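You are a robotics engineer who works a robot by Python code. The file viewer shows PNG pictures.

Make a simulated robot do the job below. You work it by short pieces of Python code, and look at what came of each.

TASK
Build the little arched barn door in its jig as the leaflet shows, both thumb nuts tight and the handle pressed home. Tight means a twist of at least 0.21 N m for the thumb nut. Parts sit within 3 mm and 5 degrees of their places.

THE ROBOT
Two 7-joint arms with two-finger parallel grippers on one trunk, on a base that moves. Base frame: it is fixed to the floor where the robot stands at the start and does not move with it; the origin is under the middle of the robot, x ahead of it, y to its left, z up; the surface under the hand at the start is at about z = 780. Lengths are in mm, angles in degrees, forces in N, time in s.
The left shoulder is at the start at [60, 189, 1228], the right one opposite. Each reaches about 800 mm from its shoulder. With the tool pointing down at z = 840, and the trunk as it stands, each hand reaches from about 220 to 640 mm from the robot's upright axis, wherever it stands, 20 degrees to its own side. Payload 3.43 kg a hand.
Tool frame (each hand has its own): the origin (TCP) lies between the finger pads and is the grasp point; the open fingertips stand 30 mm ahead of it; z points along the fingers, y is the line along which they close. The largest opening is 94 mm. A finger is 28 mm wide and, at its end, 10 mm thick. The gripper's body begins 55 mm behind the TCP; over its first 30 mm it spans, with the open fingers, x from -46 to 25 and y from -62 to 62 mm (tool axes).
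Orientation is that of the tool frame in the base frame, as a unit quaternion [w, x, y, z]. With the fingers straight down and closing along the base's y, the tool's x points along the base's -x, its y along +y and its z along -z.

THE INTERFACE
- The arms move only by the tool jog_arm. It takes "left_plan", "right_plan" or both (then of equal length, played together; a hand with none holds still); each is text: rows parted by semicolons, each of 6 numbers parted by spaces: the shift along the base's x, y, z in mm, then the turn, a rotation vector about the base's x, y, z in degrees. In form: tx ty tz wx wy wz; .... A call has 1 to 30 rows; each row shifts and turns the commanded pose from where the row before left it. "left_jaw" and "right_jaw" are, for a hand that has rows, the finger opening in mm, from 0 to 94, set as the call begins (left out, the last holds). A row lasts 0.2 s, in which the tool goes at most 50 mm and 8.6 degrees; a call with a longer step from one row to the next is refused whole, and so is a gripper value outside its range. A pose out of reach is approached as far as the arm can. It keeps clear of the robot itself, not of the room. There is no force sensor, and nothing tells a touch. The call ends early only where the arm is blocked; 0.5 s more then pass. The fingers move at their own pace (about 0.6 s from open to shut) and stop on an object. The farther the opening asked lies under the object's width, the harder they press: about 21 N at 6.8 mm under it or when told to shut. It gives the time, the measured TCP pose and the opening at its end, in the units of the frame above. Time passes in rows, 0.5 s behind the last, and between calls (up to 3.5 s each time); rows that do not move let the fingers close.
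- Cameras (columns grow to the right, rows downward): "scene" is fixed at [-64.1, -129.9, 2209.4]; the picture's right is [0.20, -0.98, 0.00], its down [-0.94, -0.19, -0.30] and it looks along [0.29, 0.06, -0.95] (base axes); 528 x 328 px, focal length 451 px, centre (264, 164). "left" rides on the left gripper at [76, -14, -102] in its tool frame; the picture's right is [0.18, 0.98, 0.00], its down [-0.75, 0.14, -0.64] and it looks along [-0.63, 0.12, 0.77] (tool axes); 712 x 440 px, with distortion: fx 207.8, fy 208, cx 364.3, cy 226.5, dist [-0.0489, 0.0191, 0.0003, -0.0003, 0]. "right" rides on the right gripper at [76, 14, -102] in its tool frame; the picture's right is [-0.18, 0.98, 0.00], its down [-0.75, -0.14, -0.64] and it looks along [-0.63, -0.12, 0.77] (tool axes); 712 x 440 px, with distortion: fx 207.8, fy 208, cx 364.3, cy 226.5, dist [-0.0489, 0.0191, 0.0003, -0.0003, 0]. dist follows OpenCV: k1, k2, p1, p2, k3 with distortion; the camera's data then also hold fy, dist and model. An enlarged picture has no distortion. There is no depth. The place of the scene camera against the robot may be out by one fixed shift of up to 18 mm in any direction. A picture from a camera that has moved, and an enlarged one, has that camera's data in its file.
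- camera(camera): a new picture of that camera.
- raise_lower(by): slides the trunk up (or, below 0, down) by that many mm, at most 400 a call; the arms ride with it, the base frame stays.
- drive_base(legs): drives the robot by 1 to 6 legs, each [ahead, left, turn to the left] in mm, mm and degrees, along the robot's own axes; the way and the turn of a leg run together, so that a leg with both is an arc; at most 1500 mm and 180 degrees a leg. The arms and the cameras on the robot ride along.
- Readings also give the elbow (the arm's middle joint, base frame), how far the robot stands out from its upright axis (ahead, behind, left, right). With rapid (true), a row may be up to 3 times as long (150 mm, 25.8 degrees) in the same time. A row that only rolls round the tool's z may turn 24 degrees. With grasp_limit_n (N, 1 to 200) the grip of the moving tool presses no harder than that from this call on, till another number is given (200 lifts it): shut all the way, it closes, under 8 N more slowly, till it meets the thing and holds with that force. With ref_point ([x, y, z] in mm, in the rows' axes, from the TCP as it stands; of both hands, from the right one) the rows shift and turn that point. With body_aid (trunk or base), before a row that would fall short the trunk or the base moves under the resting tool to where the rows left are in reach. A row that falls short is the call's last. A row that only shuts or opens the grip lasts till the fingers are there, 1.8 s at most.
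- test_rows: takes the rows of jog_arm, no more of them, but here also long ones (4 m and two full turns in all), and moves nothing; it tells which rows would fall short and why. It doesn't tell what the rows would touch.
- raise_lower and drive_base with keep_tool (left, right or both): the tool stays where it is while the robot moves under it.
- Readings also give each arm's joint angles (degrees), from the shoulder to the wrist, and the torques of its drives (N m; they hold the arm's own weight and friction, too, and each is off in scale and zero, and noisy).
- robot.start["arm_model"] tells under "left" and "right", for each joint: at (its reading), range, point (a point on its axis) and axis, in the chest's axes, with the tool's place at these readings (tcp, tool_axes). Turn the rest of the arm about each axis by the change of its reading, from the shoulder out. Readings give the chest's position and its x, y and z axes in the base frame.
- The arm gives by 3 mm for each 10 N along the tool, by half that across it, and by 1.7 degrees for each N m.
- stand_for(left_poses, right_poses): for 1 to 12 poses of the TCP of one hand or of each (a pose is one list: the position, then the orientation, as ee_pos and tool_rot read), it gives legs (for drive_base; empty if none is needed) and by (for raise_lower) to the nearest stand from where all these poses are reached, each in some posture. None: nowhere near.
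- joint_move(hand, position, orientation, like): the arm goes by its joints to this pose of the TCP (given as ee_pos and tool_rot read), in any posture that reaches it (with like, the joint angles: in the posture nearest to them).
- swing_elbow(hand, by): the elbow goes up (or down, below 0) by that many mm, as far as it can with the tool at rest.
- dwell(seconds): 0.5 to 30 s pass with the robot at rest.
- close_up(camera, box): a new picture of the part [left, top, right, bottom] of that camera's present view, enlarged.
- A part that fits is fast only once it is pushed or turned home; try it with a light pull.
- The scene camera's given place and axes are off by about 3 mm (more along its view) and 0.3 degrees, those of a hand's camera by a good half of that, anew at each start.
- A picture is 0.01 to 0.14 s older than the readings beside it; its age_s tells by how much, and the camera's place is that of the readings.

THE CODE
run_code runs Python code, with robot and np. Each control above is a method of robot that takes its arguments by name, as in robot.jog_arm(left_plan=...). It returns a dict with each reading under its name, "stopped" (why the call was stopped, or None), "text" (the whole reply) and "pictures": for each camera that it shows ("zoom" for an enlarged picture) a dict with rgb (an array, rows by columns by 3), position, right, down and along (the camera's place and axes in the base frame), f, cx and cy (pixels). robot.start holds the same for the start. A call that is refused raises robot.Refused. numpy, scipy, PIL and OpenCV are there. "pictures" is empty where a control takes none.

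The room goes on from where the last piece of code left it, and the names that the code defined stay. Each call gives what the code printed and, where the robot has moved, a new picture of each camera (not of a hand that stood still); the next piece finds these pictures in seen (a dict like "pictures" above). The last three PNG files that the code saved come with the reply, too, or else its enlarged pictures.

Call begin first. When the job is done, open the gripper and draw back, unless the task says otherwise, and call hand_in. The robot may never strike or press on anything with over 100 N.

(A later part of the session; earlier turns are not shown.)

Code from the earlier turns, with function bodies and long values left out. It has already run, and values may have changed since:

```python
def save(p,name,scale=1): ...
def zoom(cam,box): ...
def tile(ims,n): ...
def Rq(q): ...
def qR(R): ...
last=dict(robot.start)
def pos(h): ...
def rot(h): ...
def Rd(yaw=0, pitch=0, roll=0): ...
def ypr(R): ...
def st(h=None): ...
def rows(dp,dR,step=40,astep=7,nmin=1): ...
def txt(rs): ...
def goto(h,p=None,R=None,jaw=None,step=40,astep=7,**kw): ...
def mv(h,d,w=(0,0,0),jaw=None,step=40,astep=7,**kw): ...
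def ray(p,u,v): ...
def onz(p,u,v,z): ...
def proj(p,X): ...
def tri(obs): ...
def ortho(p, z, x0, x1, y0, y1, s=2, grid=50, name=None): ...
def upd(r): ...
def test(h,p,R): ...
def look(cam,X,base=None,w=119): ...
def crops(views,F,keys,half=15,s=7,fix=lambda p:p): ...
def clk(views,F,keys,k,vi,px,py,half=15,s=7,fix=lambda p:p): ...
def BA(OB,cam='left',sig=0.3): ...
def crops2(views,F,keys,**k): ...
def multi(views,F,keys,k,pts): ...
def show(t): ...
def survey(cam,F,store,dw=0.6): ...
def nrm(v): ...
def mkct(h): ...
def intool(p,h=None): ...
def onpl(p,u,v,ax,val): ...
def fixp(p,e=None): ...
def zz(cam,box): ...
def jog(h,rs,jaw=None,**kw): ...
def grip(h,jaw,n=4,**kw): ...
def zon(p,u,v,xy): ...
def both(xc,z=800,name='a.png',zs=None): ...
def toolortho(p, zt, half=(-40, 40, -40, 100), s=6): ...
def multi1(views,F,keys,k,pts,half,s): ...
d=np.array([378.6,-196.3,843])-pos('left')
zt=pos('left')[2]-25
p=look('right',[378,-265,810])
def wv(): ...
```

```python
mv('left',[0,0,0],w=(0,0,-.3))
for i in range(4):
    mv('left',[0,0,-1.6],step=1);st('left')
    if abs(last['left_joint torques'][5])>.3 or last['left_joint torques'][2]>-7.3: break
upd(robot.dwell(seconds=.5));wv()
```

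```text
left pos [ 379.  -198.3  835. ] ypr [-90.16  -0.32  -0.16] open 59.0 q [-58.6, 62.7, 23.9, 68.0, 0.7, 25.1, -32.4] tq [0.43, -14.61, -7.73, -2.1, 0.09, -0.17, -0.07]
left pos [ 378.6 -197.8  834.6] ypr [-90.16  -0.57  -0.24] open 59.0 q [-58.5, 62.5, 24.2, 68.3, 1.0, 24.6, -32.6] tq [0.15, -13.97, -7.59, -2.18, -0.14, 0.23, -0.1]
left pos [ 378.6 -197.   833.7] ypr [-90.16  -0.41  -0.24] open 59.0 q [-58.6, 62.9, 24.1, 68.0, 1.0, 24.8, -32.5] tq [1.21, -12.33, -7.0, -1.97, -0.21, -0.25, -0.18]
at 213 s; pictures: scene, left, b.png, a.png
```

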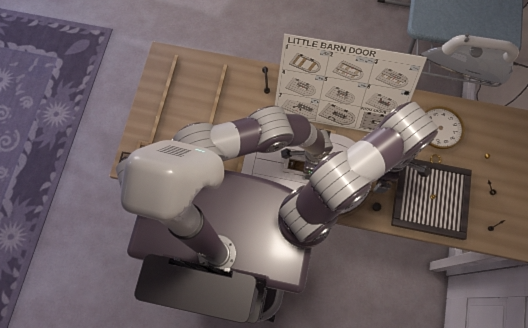

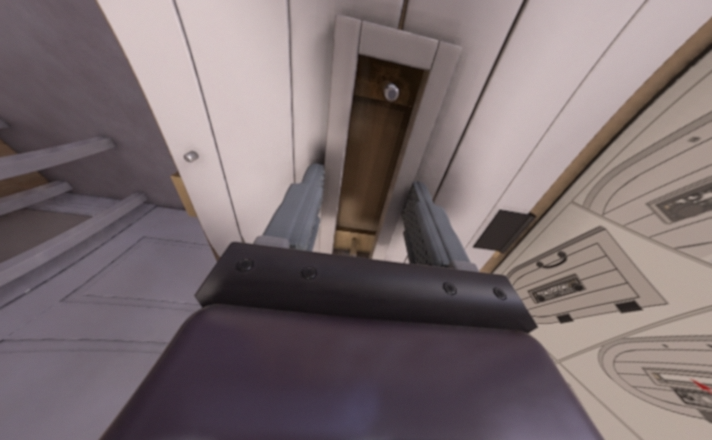

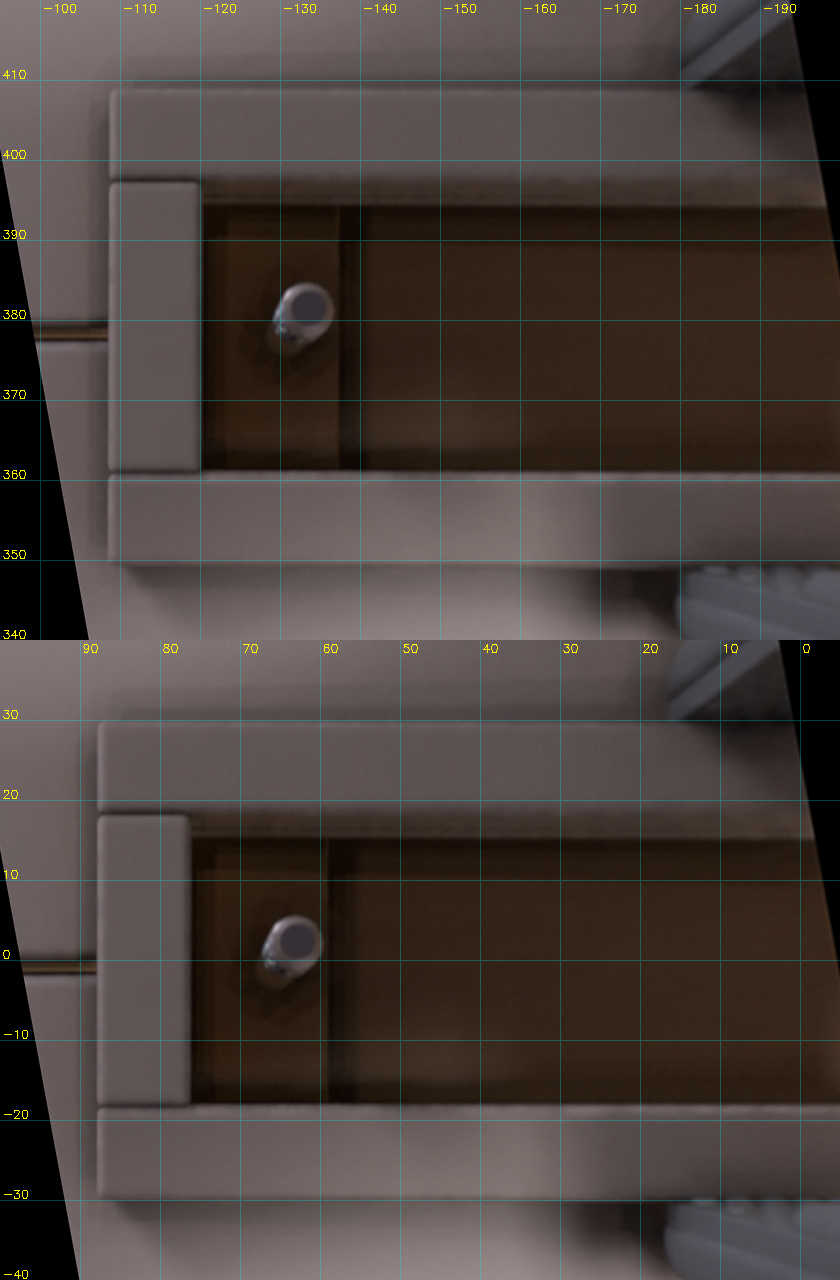

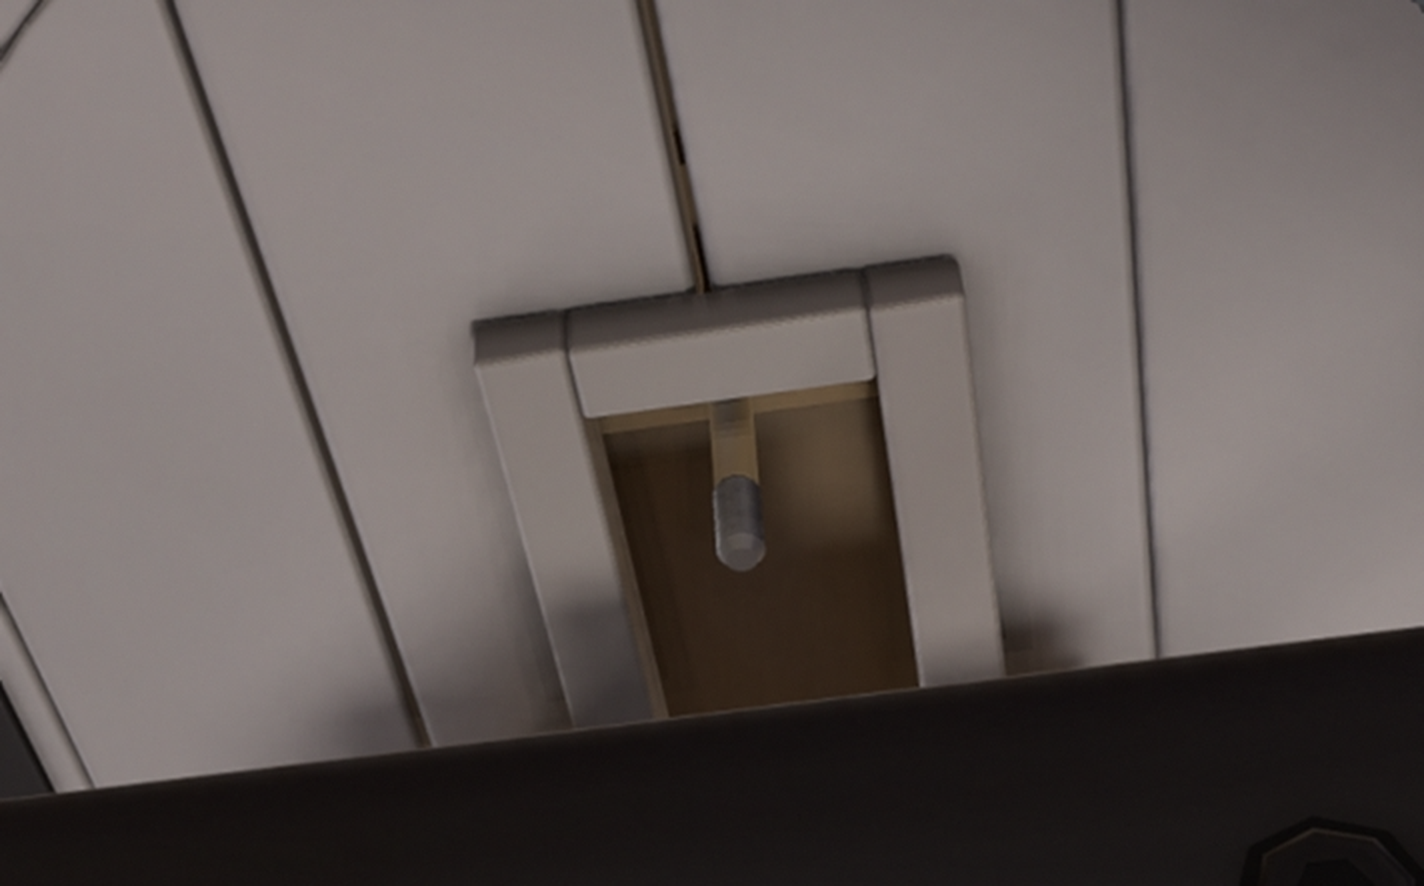

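```python
mv('left',[0,0,1],step=1);grip('left',72,n=4);st('left')
mv('left',[0,0,45],step=10,jaw=94)
FS={'a':[408,-109,804],'b':[349,-109,804],'c':[408,-285,804],'d':[349,-285,804]}
v4=[]
goto('left',[392,-60,865],Rd(-90));survey('left',FS,v4)
p=look('left',[378,-109,804],w=150);save(p,'a.png',2)
p=look('right',[378,-275,805]);save(p,'b.png',2)
```

```text
left pos [ 379.3 -195.9  834.1] ypr [-90.32  -0.16   0.16] open 72.1 q [-58.7, 62.9, 24.1, 67.9, 0.1, 24.7, -31.8] tq [-0.25, -14.86, -8.22, -2.14, 0.01, -0.01, -0.06]
at 218 s; pictures: scene, left, a.png, b.png
```

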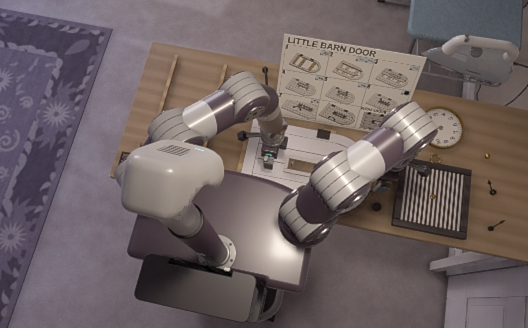

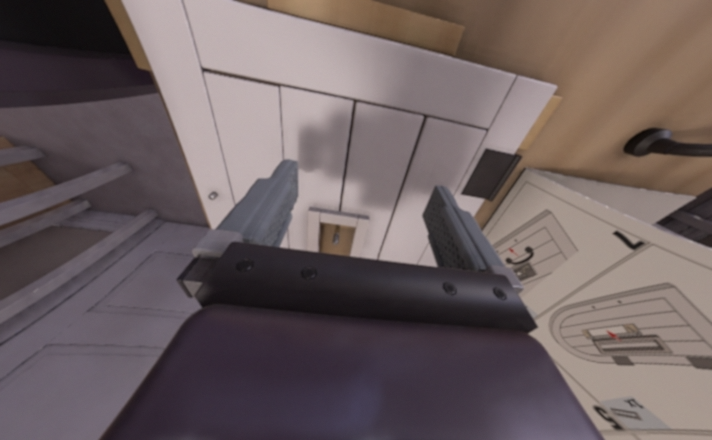

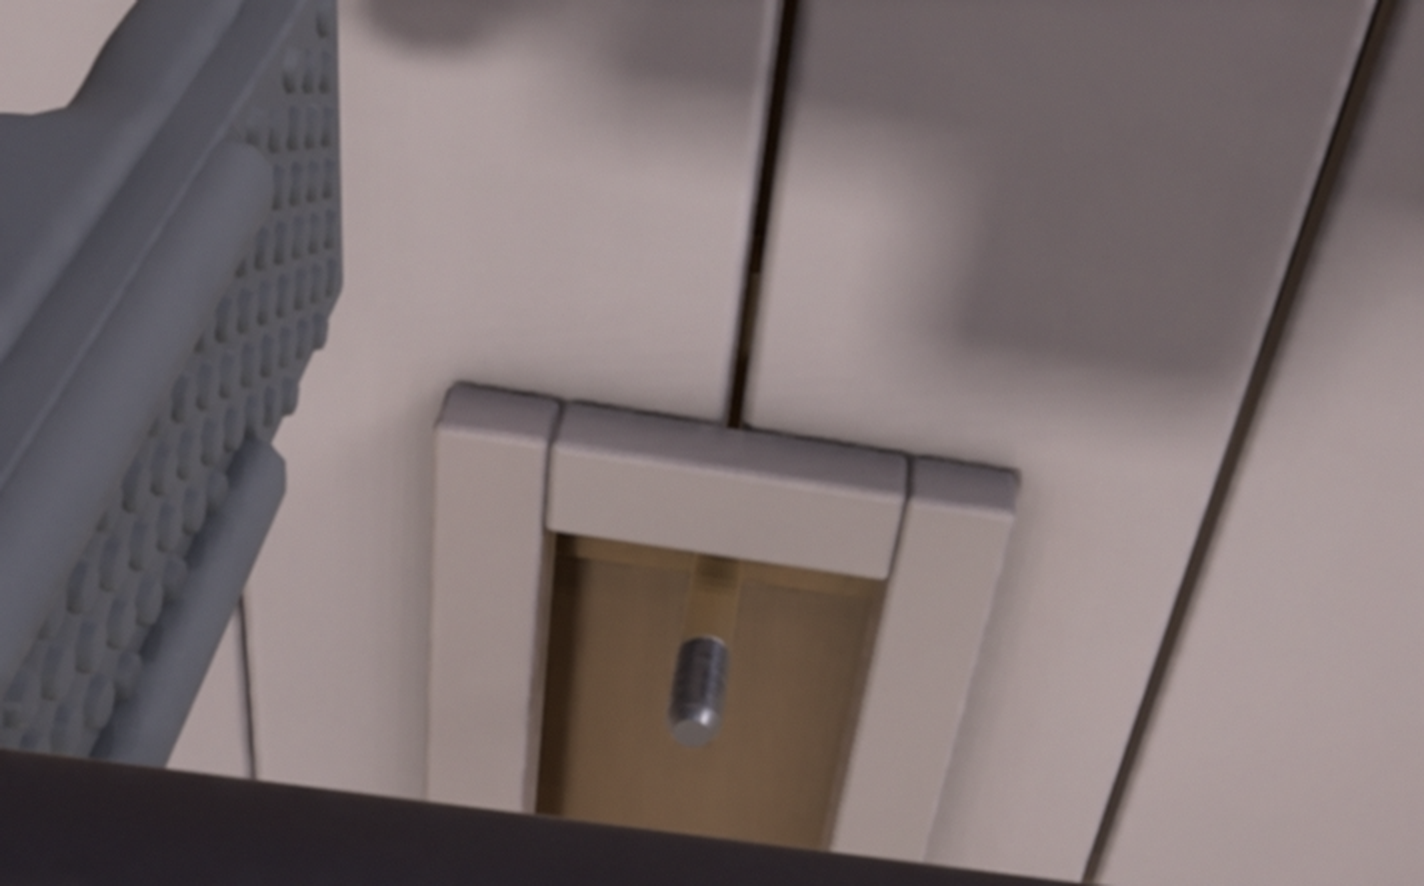

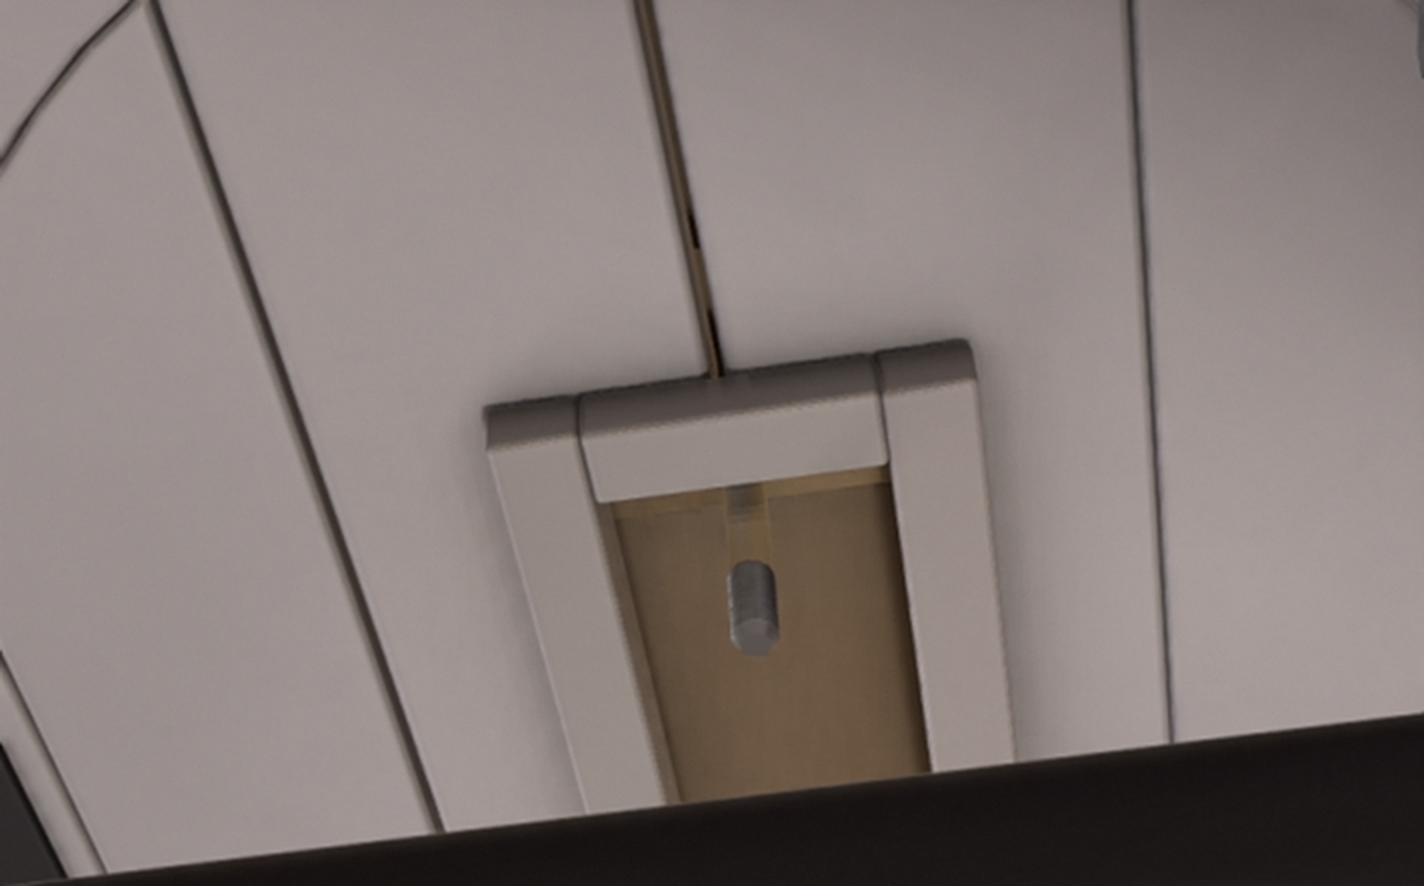

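```python
FG={'g1':[287,408,797],'g2':[288,278,797],'e1':[311,425,797],'e2':[313,261,797]}
v5=[]
goto('left',[380,100,920],Rd(-90))
for P,yaw in (([360,260,890],-90),([305,260,880],-90),([305,350,880],-90),([370,380,880],-90)):
    goto('left',P,Rd(yaw));survey('left',FG,v5)
st('left')
save(crops(v5,FG,list(FG),half=18,s=7,fix=fixp),'a.png')
p=look('left',[288,390,797],w=200);save(p,'b.png',2)
```

```text
left pos [370.1 379.4 882. ] ypr [-90.16   0.08  -0.24] open 94.1 q [40.5, 38.1, 36.8, 105.0, -38.1, 0.3, -92.6] tq [-0.46, -10.33, -6.23, 0.05, 0.08, 0.02, -0.05]
at 227 s; pictures: scene, left, a.png, b.png
```

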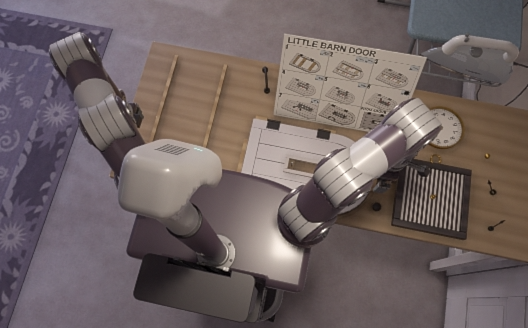

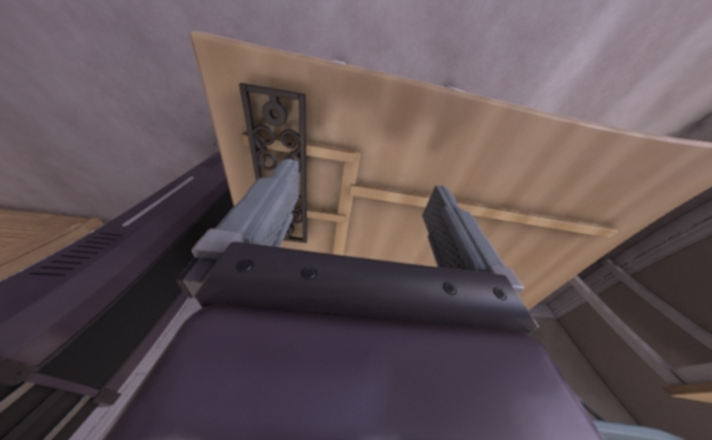

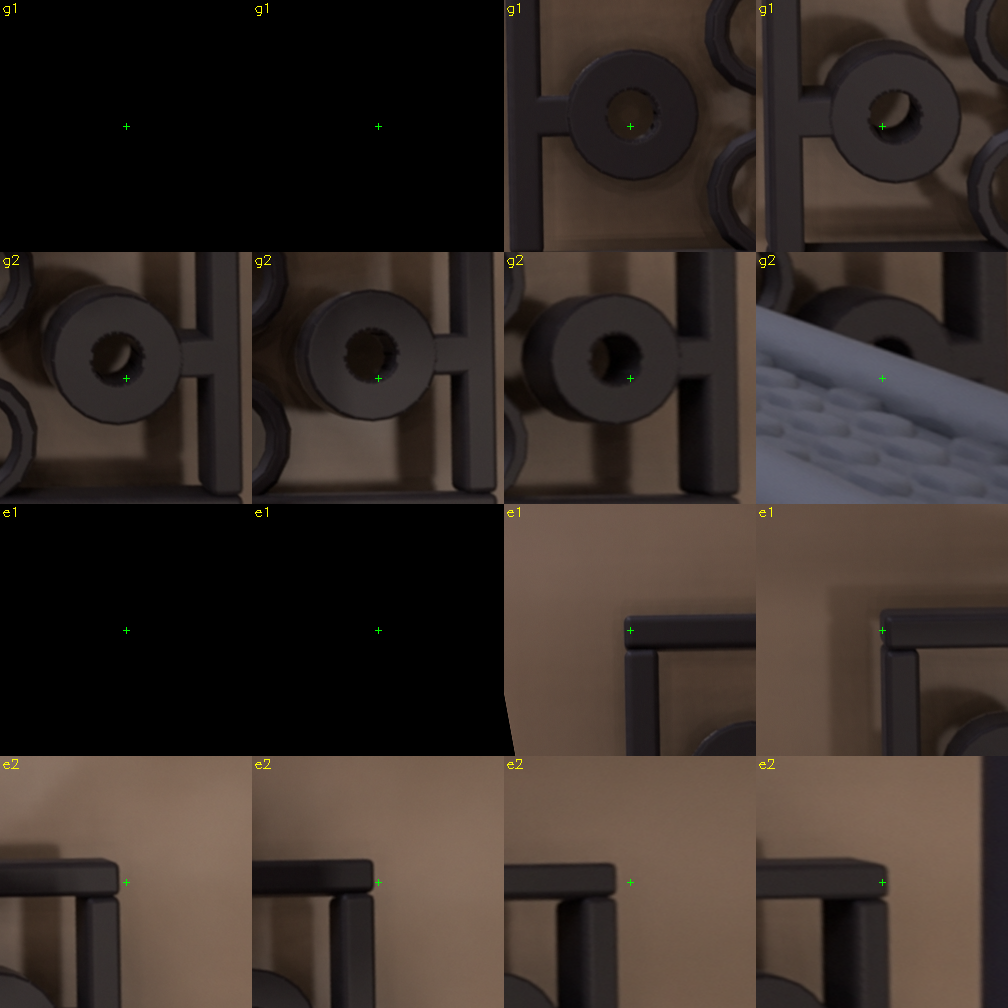

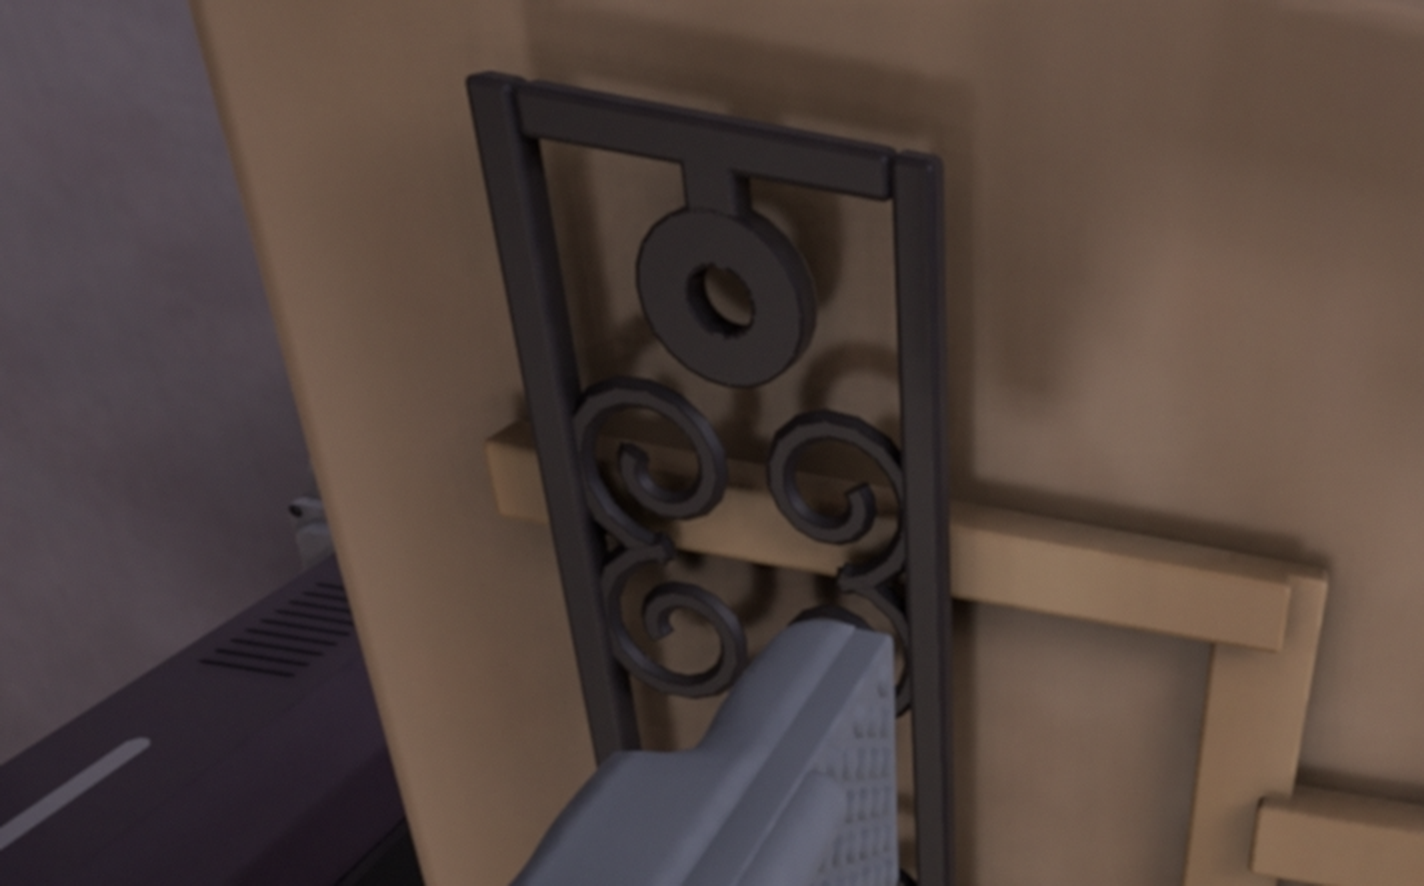

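```python
G={}
for n,k,pts in [('g1','g1',[(633,115),(896,117)]),('g2','g2',[(118,359),(372,355),(616,358)]),('e1','e1',[(626,648),(889,649)]),('e2','e2',[(118,895),(373,893),(615,897),(887,898)])]:
    G[n],r_=tri(multi1(v5,FG,list(FG),k,pts,18,7));print(n,G[n],r_)
c=(G['g1']+G['g2'])/2;d=G['g2']-G['g1'];th=np.degrees(np.arctan2(d[0],-d[1]));print(c,th,np.linalg.norm(d))
goto('left',[c[0],c[1],870],Rd(-90+th),jaw=64)
mv('left',[0,0,-30],step=10);upd(robot.dwell(seconds=.5));st('left')
p=zz('left',[230,0,560,240]);save(toolortho(p,pos('left')[2]-c[2],(-50,50,-80,100),s=6),'a.png')
```

```text
g1 [288.89 407.23 799.47] [0.63, 0.63]
g2 [290.87 278.85 796.01] [0.41, 0.5, 0.3]
e1 [308.52 424.97 799.19] [0.67, 0.67]
e2 [311.11 262.34 797.72] [0.16, 0.37, 1.11, 0.88]
[289.88 343.04 797.74] 0.883154158003306 128.4489752265038
left pos [286.8 343.3 839.9] ypr [-89.27   0.08   0.08] open 63.9 q [47.4, 9.2, 92.2, 78.5, -42.8, 0.0, -93.8] tq [-0.01, -7.23, -5.79, 0.13, 0.01, -0.04, -0.1]
at 230 s; pictures: scene, left, a.png
```

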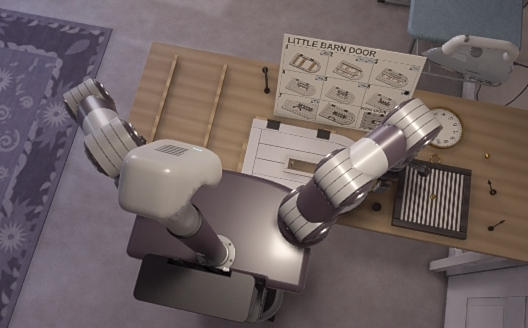

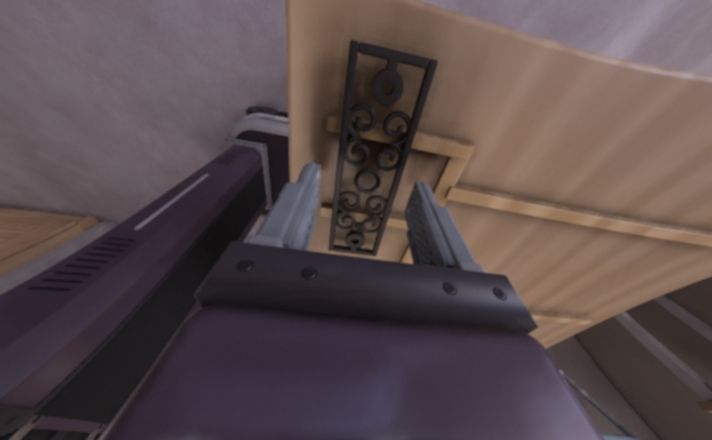

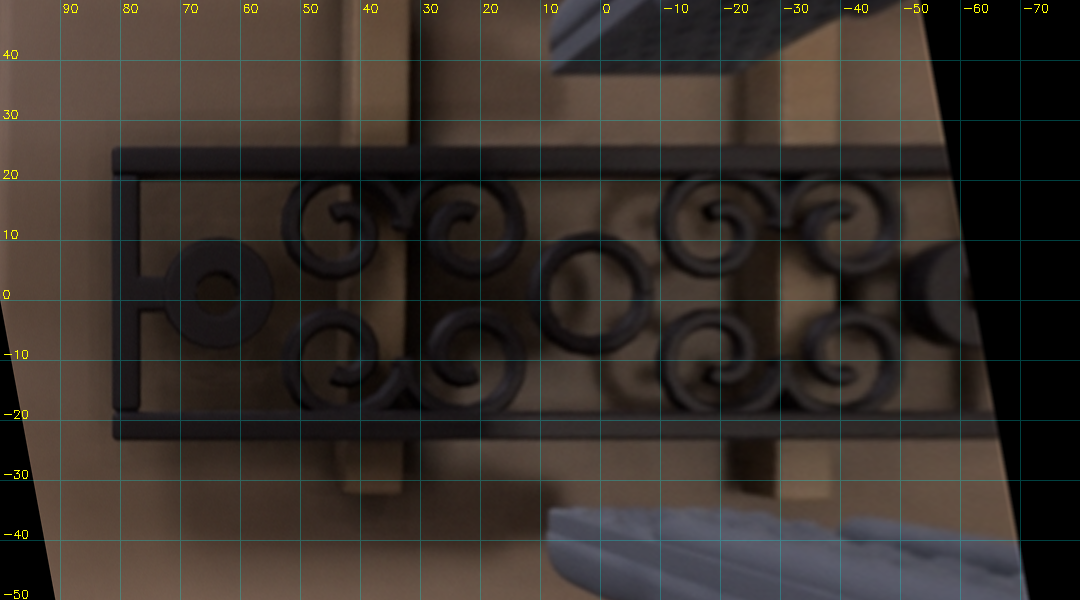

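```python
print(test('left',pos('left')+[1.3,0,-19],rot('left')))
mv('left',[1.3,0.5,-16],step=4);upd(robot.dwell(seconds=.5));st('left')
p=zz('left',[250,0,500,275]);G0=p
save(np.vstack([toolortho(p,28,(-35,35,-85,95),s=7)]),'a.png')
```

```text
every row is in reach
left pos [289.9 343.6 824.9] ypr [-89.27   0.08   0.08] open 63.9 q [47.1, 12.3, 94.5, 73.0, -42.7, 0.0, -93.5] tq [0.12, -6.82, -5.58, 0.02, 0.03, -0.07, -0.1]
at 232 s; pictures: scene, left, a.png
```

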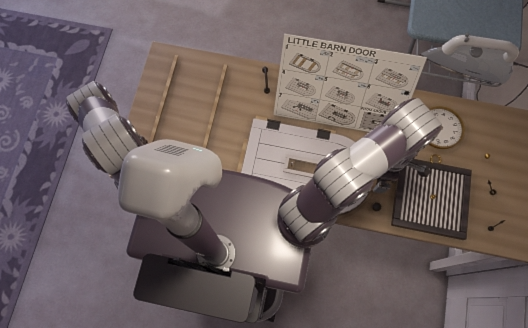

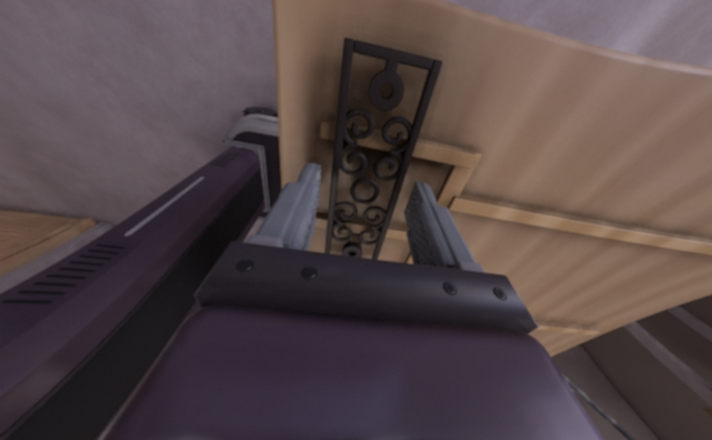

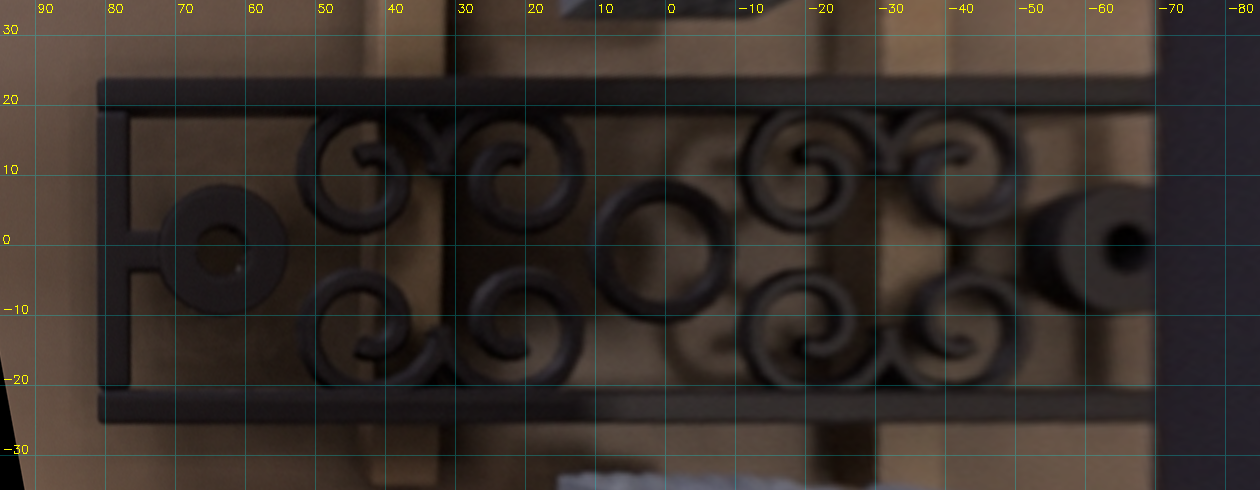

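```python
mv('left',[-0.4,0,-3.2],step=1.6);st('left');grip('left',0);st('left')
G0=zz('left',[250,0,500,275])
mv('left',[0,0,15],step=4);upd(robot.dwell(seconds=.5));st('left')
G1=zz('left',[250,0,500,275])
save(np.vstack([toolortho(G0,25.5,(-35,35,-85,95),s=7),toolortho(G1,25.5,(-35,35,-85,95),s=7)]),'a.png')
```

```text
left pos [289.8 344.  818.9] ypr [-89.27   0.08   0.08] open 63.9 q [47.0, 13.4, 94.9, 71.6, -42.8, 0.0, -93.5] tq [-0.22, -7.06, -5.94, 0.07, 0.06, -0.02, -0.07]
left pos [289.6 343.5 819.2] ypr [-89.03   0.08   0.08] open 49.4 q [47.0, 13.1, 95.2, 71.5, -42.7, 0.0, -93.3] tq [0.11, -6.4, -5.56, 0.48, 0.03, -0.06, -0.08]
left pos [288.9 343.9 835.3] ypr [-89.19   0.     0.  ] open 49.4 q [47.1, 10.2, 92.5, 77.2, -42.9, 0.1, -93.3] tq [-0.01, -7.22, -5.84, -0.27, 0.03, -0.05, -0.06]
at 235 s; pictures: scene, left, a.png
```

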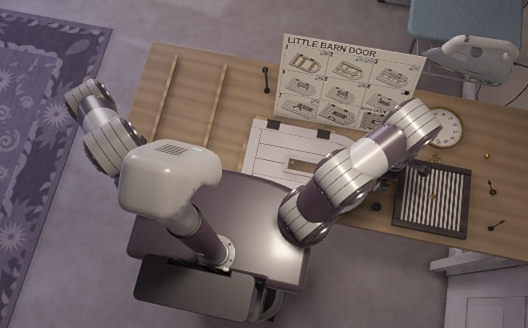

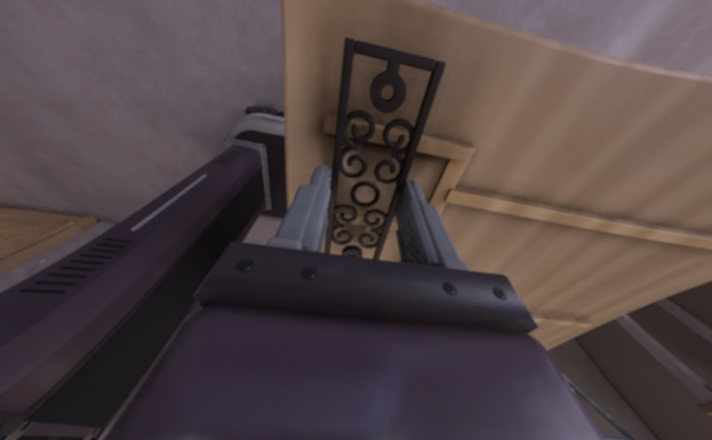

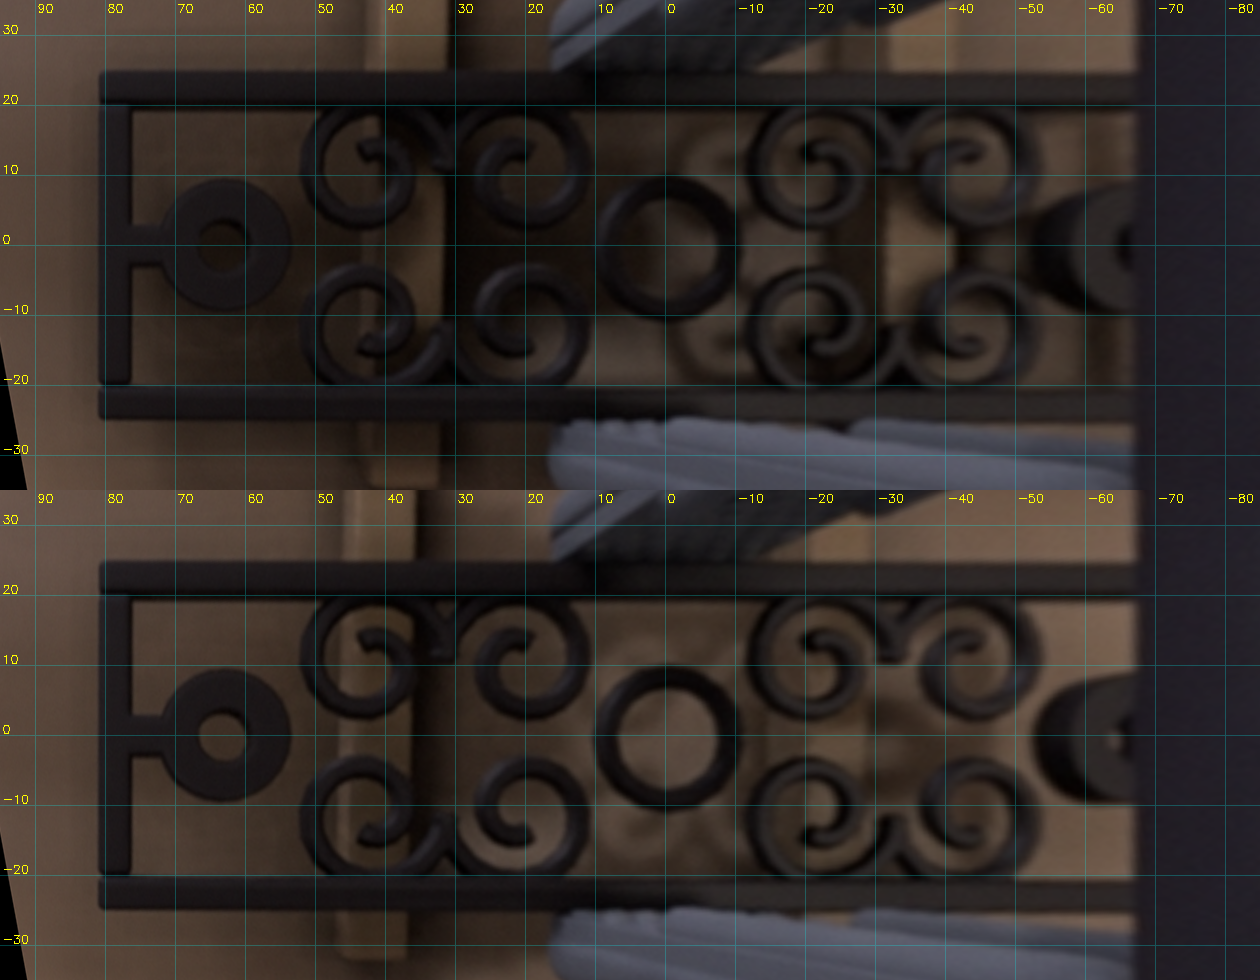

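```python
mv('left',[0,0,60],step=15)
goto('left',[400,200,900],Rd(-90.15),step=15);st('left')
goto('left',[400,0,900],Rd(-90.15),step=20);st('left')
goto('left',[378.7,-196,885],Rd(-90.15),step=20);st('left')
d=np.array([378.7,-196,859])-pos('left');mv('left',d,step=6);upd(robot.dwell(seconds=.5));st('left')
def gv():
    p=zz('left',[330,35,449,109]);zs=pos('left')[2]-821.5
    a=toolortho(p,25.5,(-20,20,45,85),s=14);b=toolortho(p,zs,(-20,20,45,85),s=14)
    im=np.hstack([a,b]);im=(255*(im/255.)**.6).astype(np.uint8);save(im,'b.png')
    p=look('right',[378,-263,822]);save((255*(p['rgb']/255.)**.6).astype(np.uint8),'a.png',2)
gv()
```

```text
left pos [401.  198.6 899.8] ypr [-89.51  -0.08  -0.08] open 49.4 q [2.5, 22.0, 53.8, 104.4, -22.6, -0.3, -69.4] tq [0.13, -8.99, -6.9, 0.15, -0.04, -0.1, -0.14]
left pos [398.2  -0.7 899.6] ypr [-90.65   0.49  -0.16] open 49.4 q [-36.6, 29.5, 44.5, 97.5, -1.8, 8.7, -52.2] tq [0.28, -11.18, -7.34, -0.63, -0.09, -0.07, 0.01]
left pos [ 381.2 -195.2  884.8] ypr [-89.92  -0.24   0.08] open 49.4 q [-58.4, 51.9, 30.0, 69.2, 0.1, 28.5, -31.6] tq [0.15, -15.2, -8.84, -2.58, 0.07, -0.09, -0.05]
left pos [ 377.9 -197.2  858.1] ypr [-89.92  -0.24   0.08] open 49.4 q [-58.8, 56.1, 30.1, 66.6, 0.1, 26.8, -31.2] tq [-0.33, -15.46, -8.75, -2.6, 0.02, -0.02, -0.03]
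at 247 s; pictures: scene, left, b.png, a.png
```

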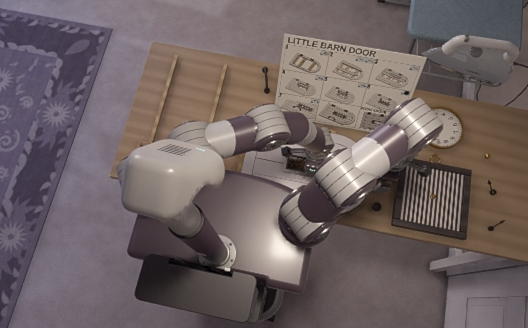

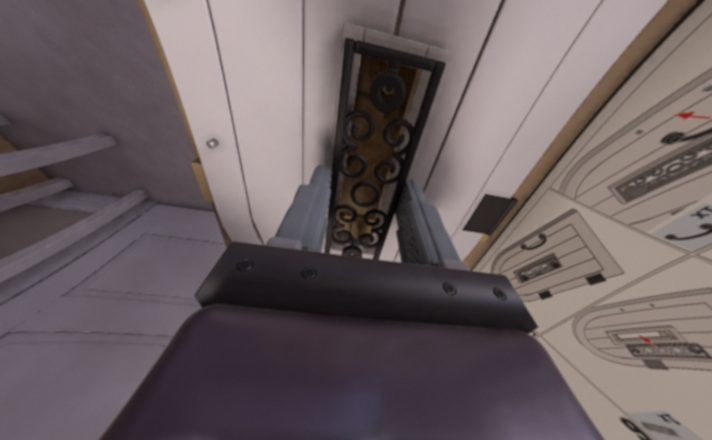

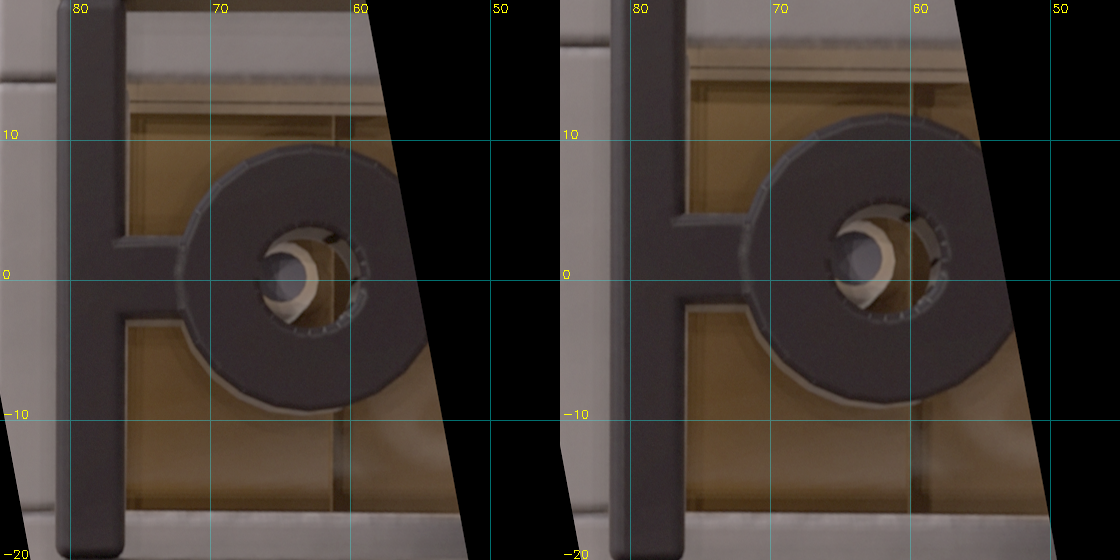

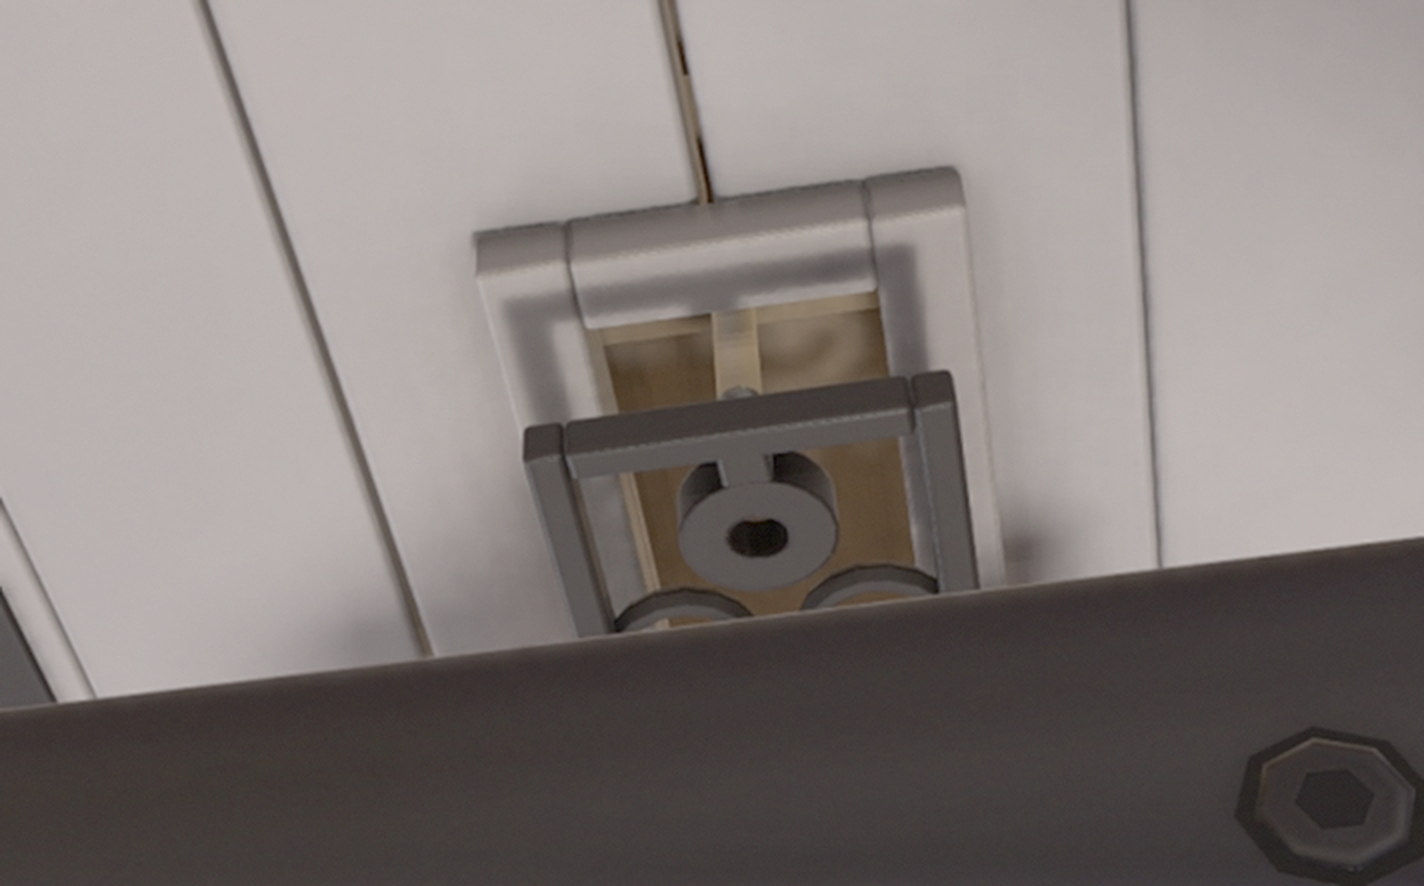

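```python
mv('left',[1.2,0.8,-3],w=(0,0,-.2),step=1.5);upd(robot.dwell(seconds=.5));st('left');gv()
p=look('right',[378,-263,822]);zt=pos('left')[2]-25.5
a=ortho(fixp(p),zt,345,410,-295,-245,10,10);b=ortho(fixp(p),808,345,410,-295,-245,10,10)
save((255*(np.hstack([a,b])/255.)**.6).astype(np.uint8),'c.png')
```

```text
left pos [ 378.4 -195.3  855.9] ypr [-89.84  -0.16   0.16] open 49.4 q [-58.6, 56.4, 30.3, 66.5, 0.1, 26.5, -31.4] tq [-0.25, -15.16, -8.89, -2.55, 0.04, -0.03, -0.08]
at 248 s; pictures: scene, left, b.png, a.png, c.png
```

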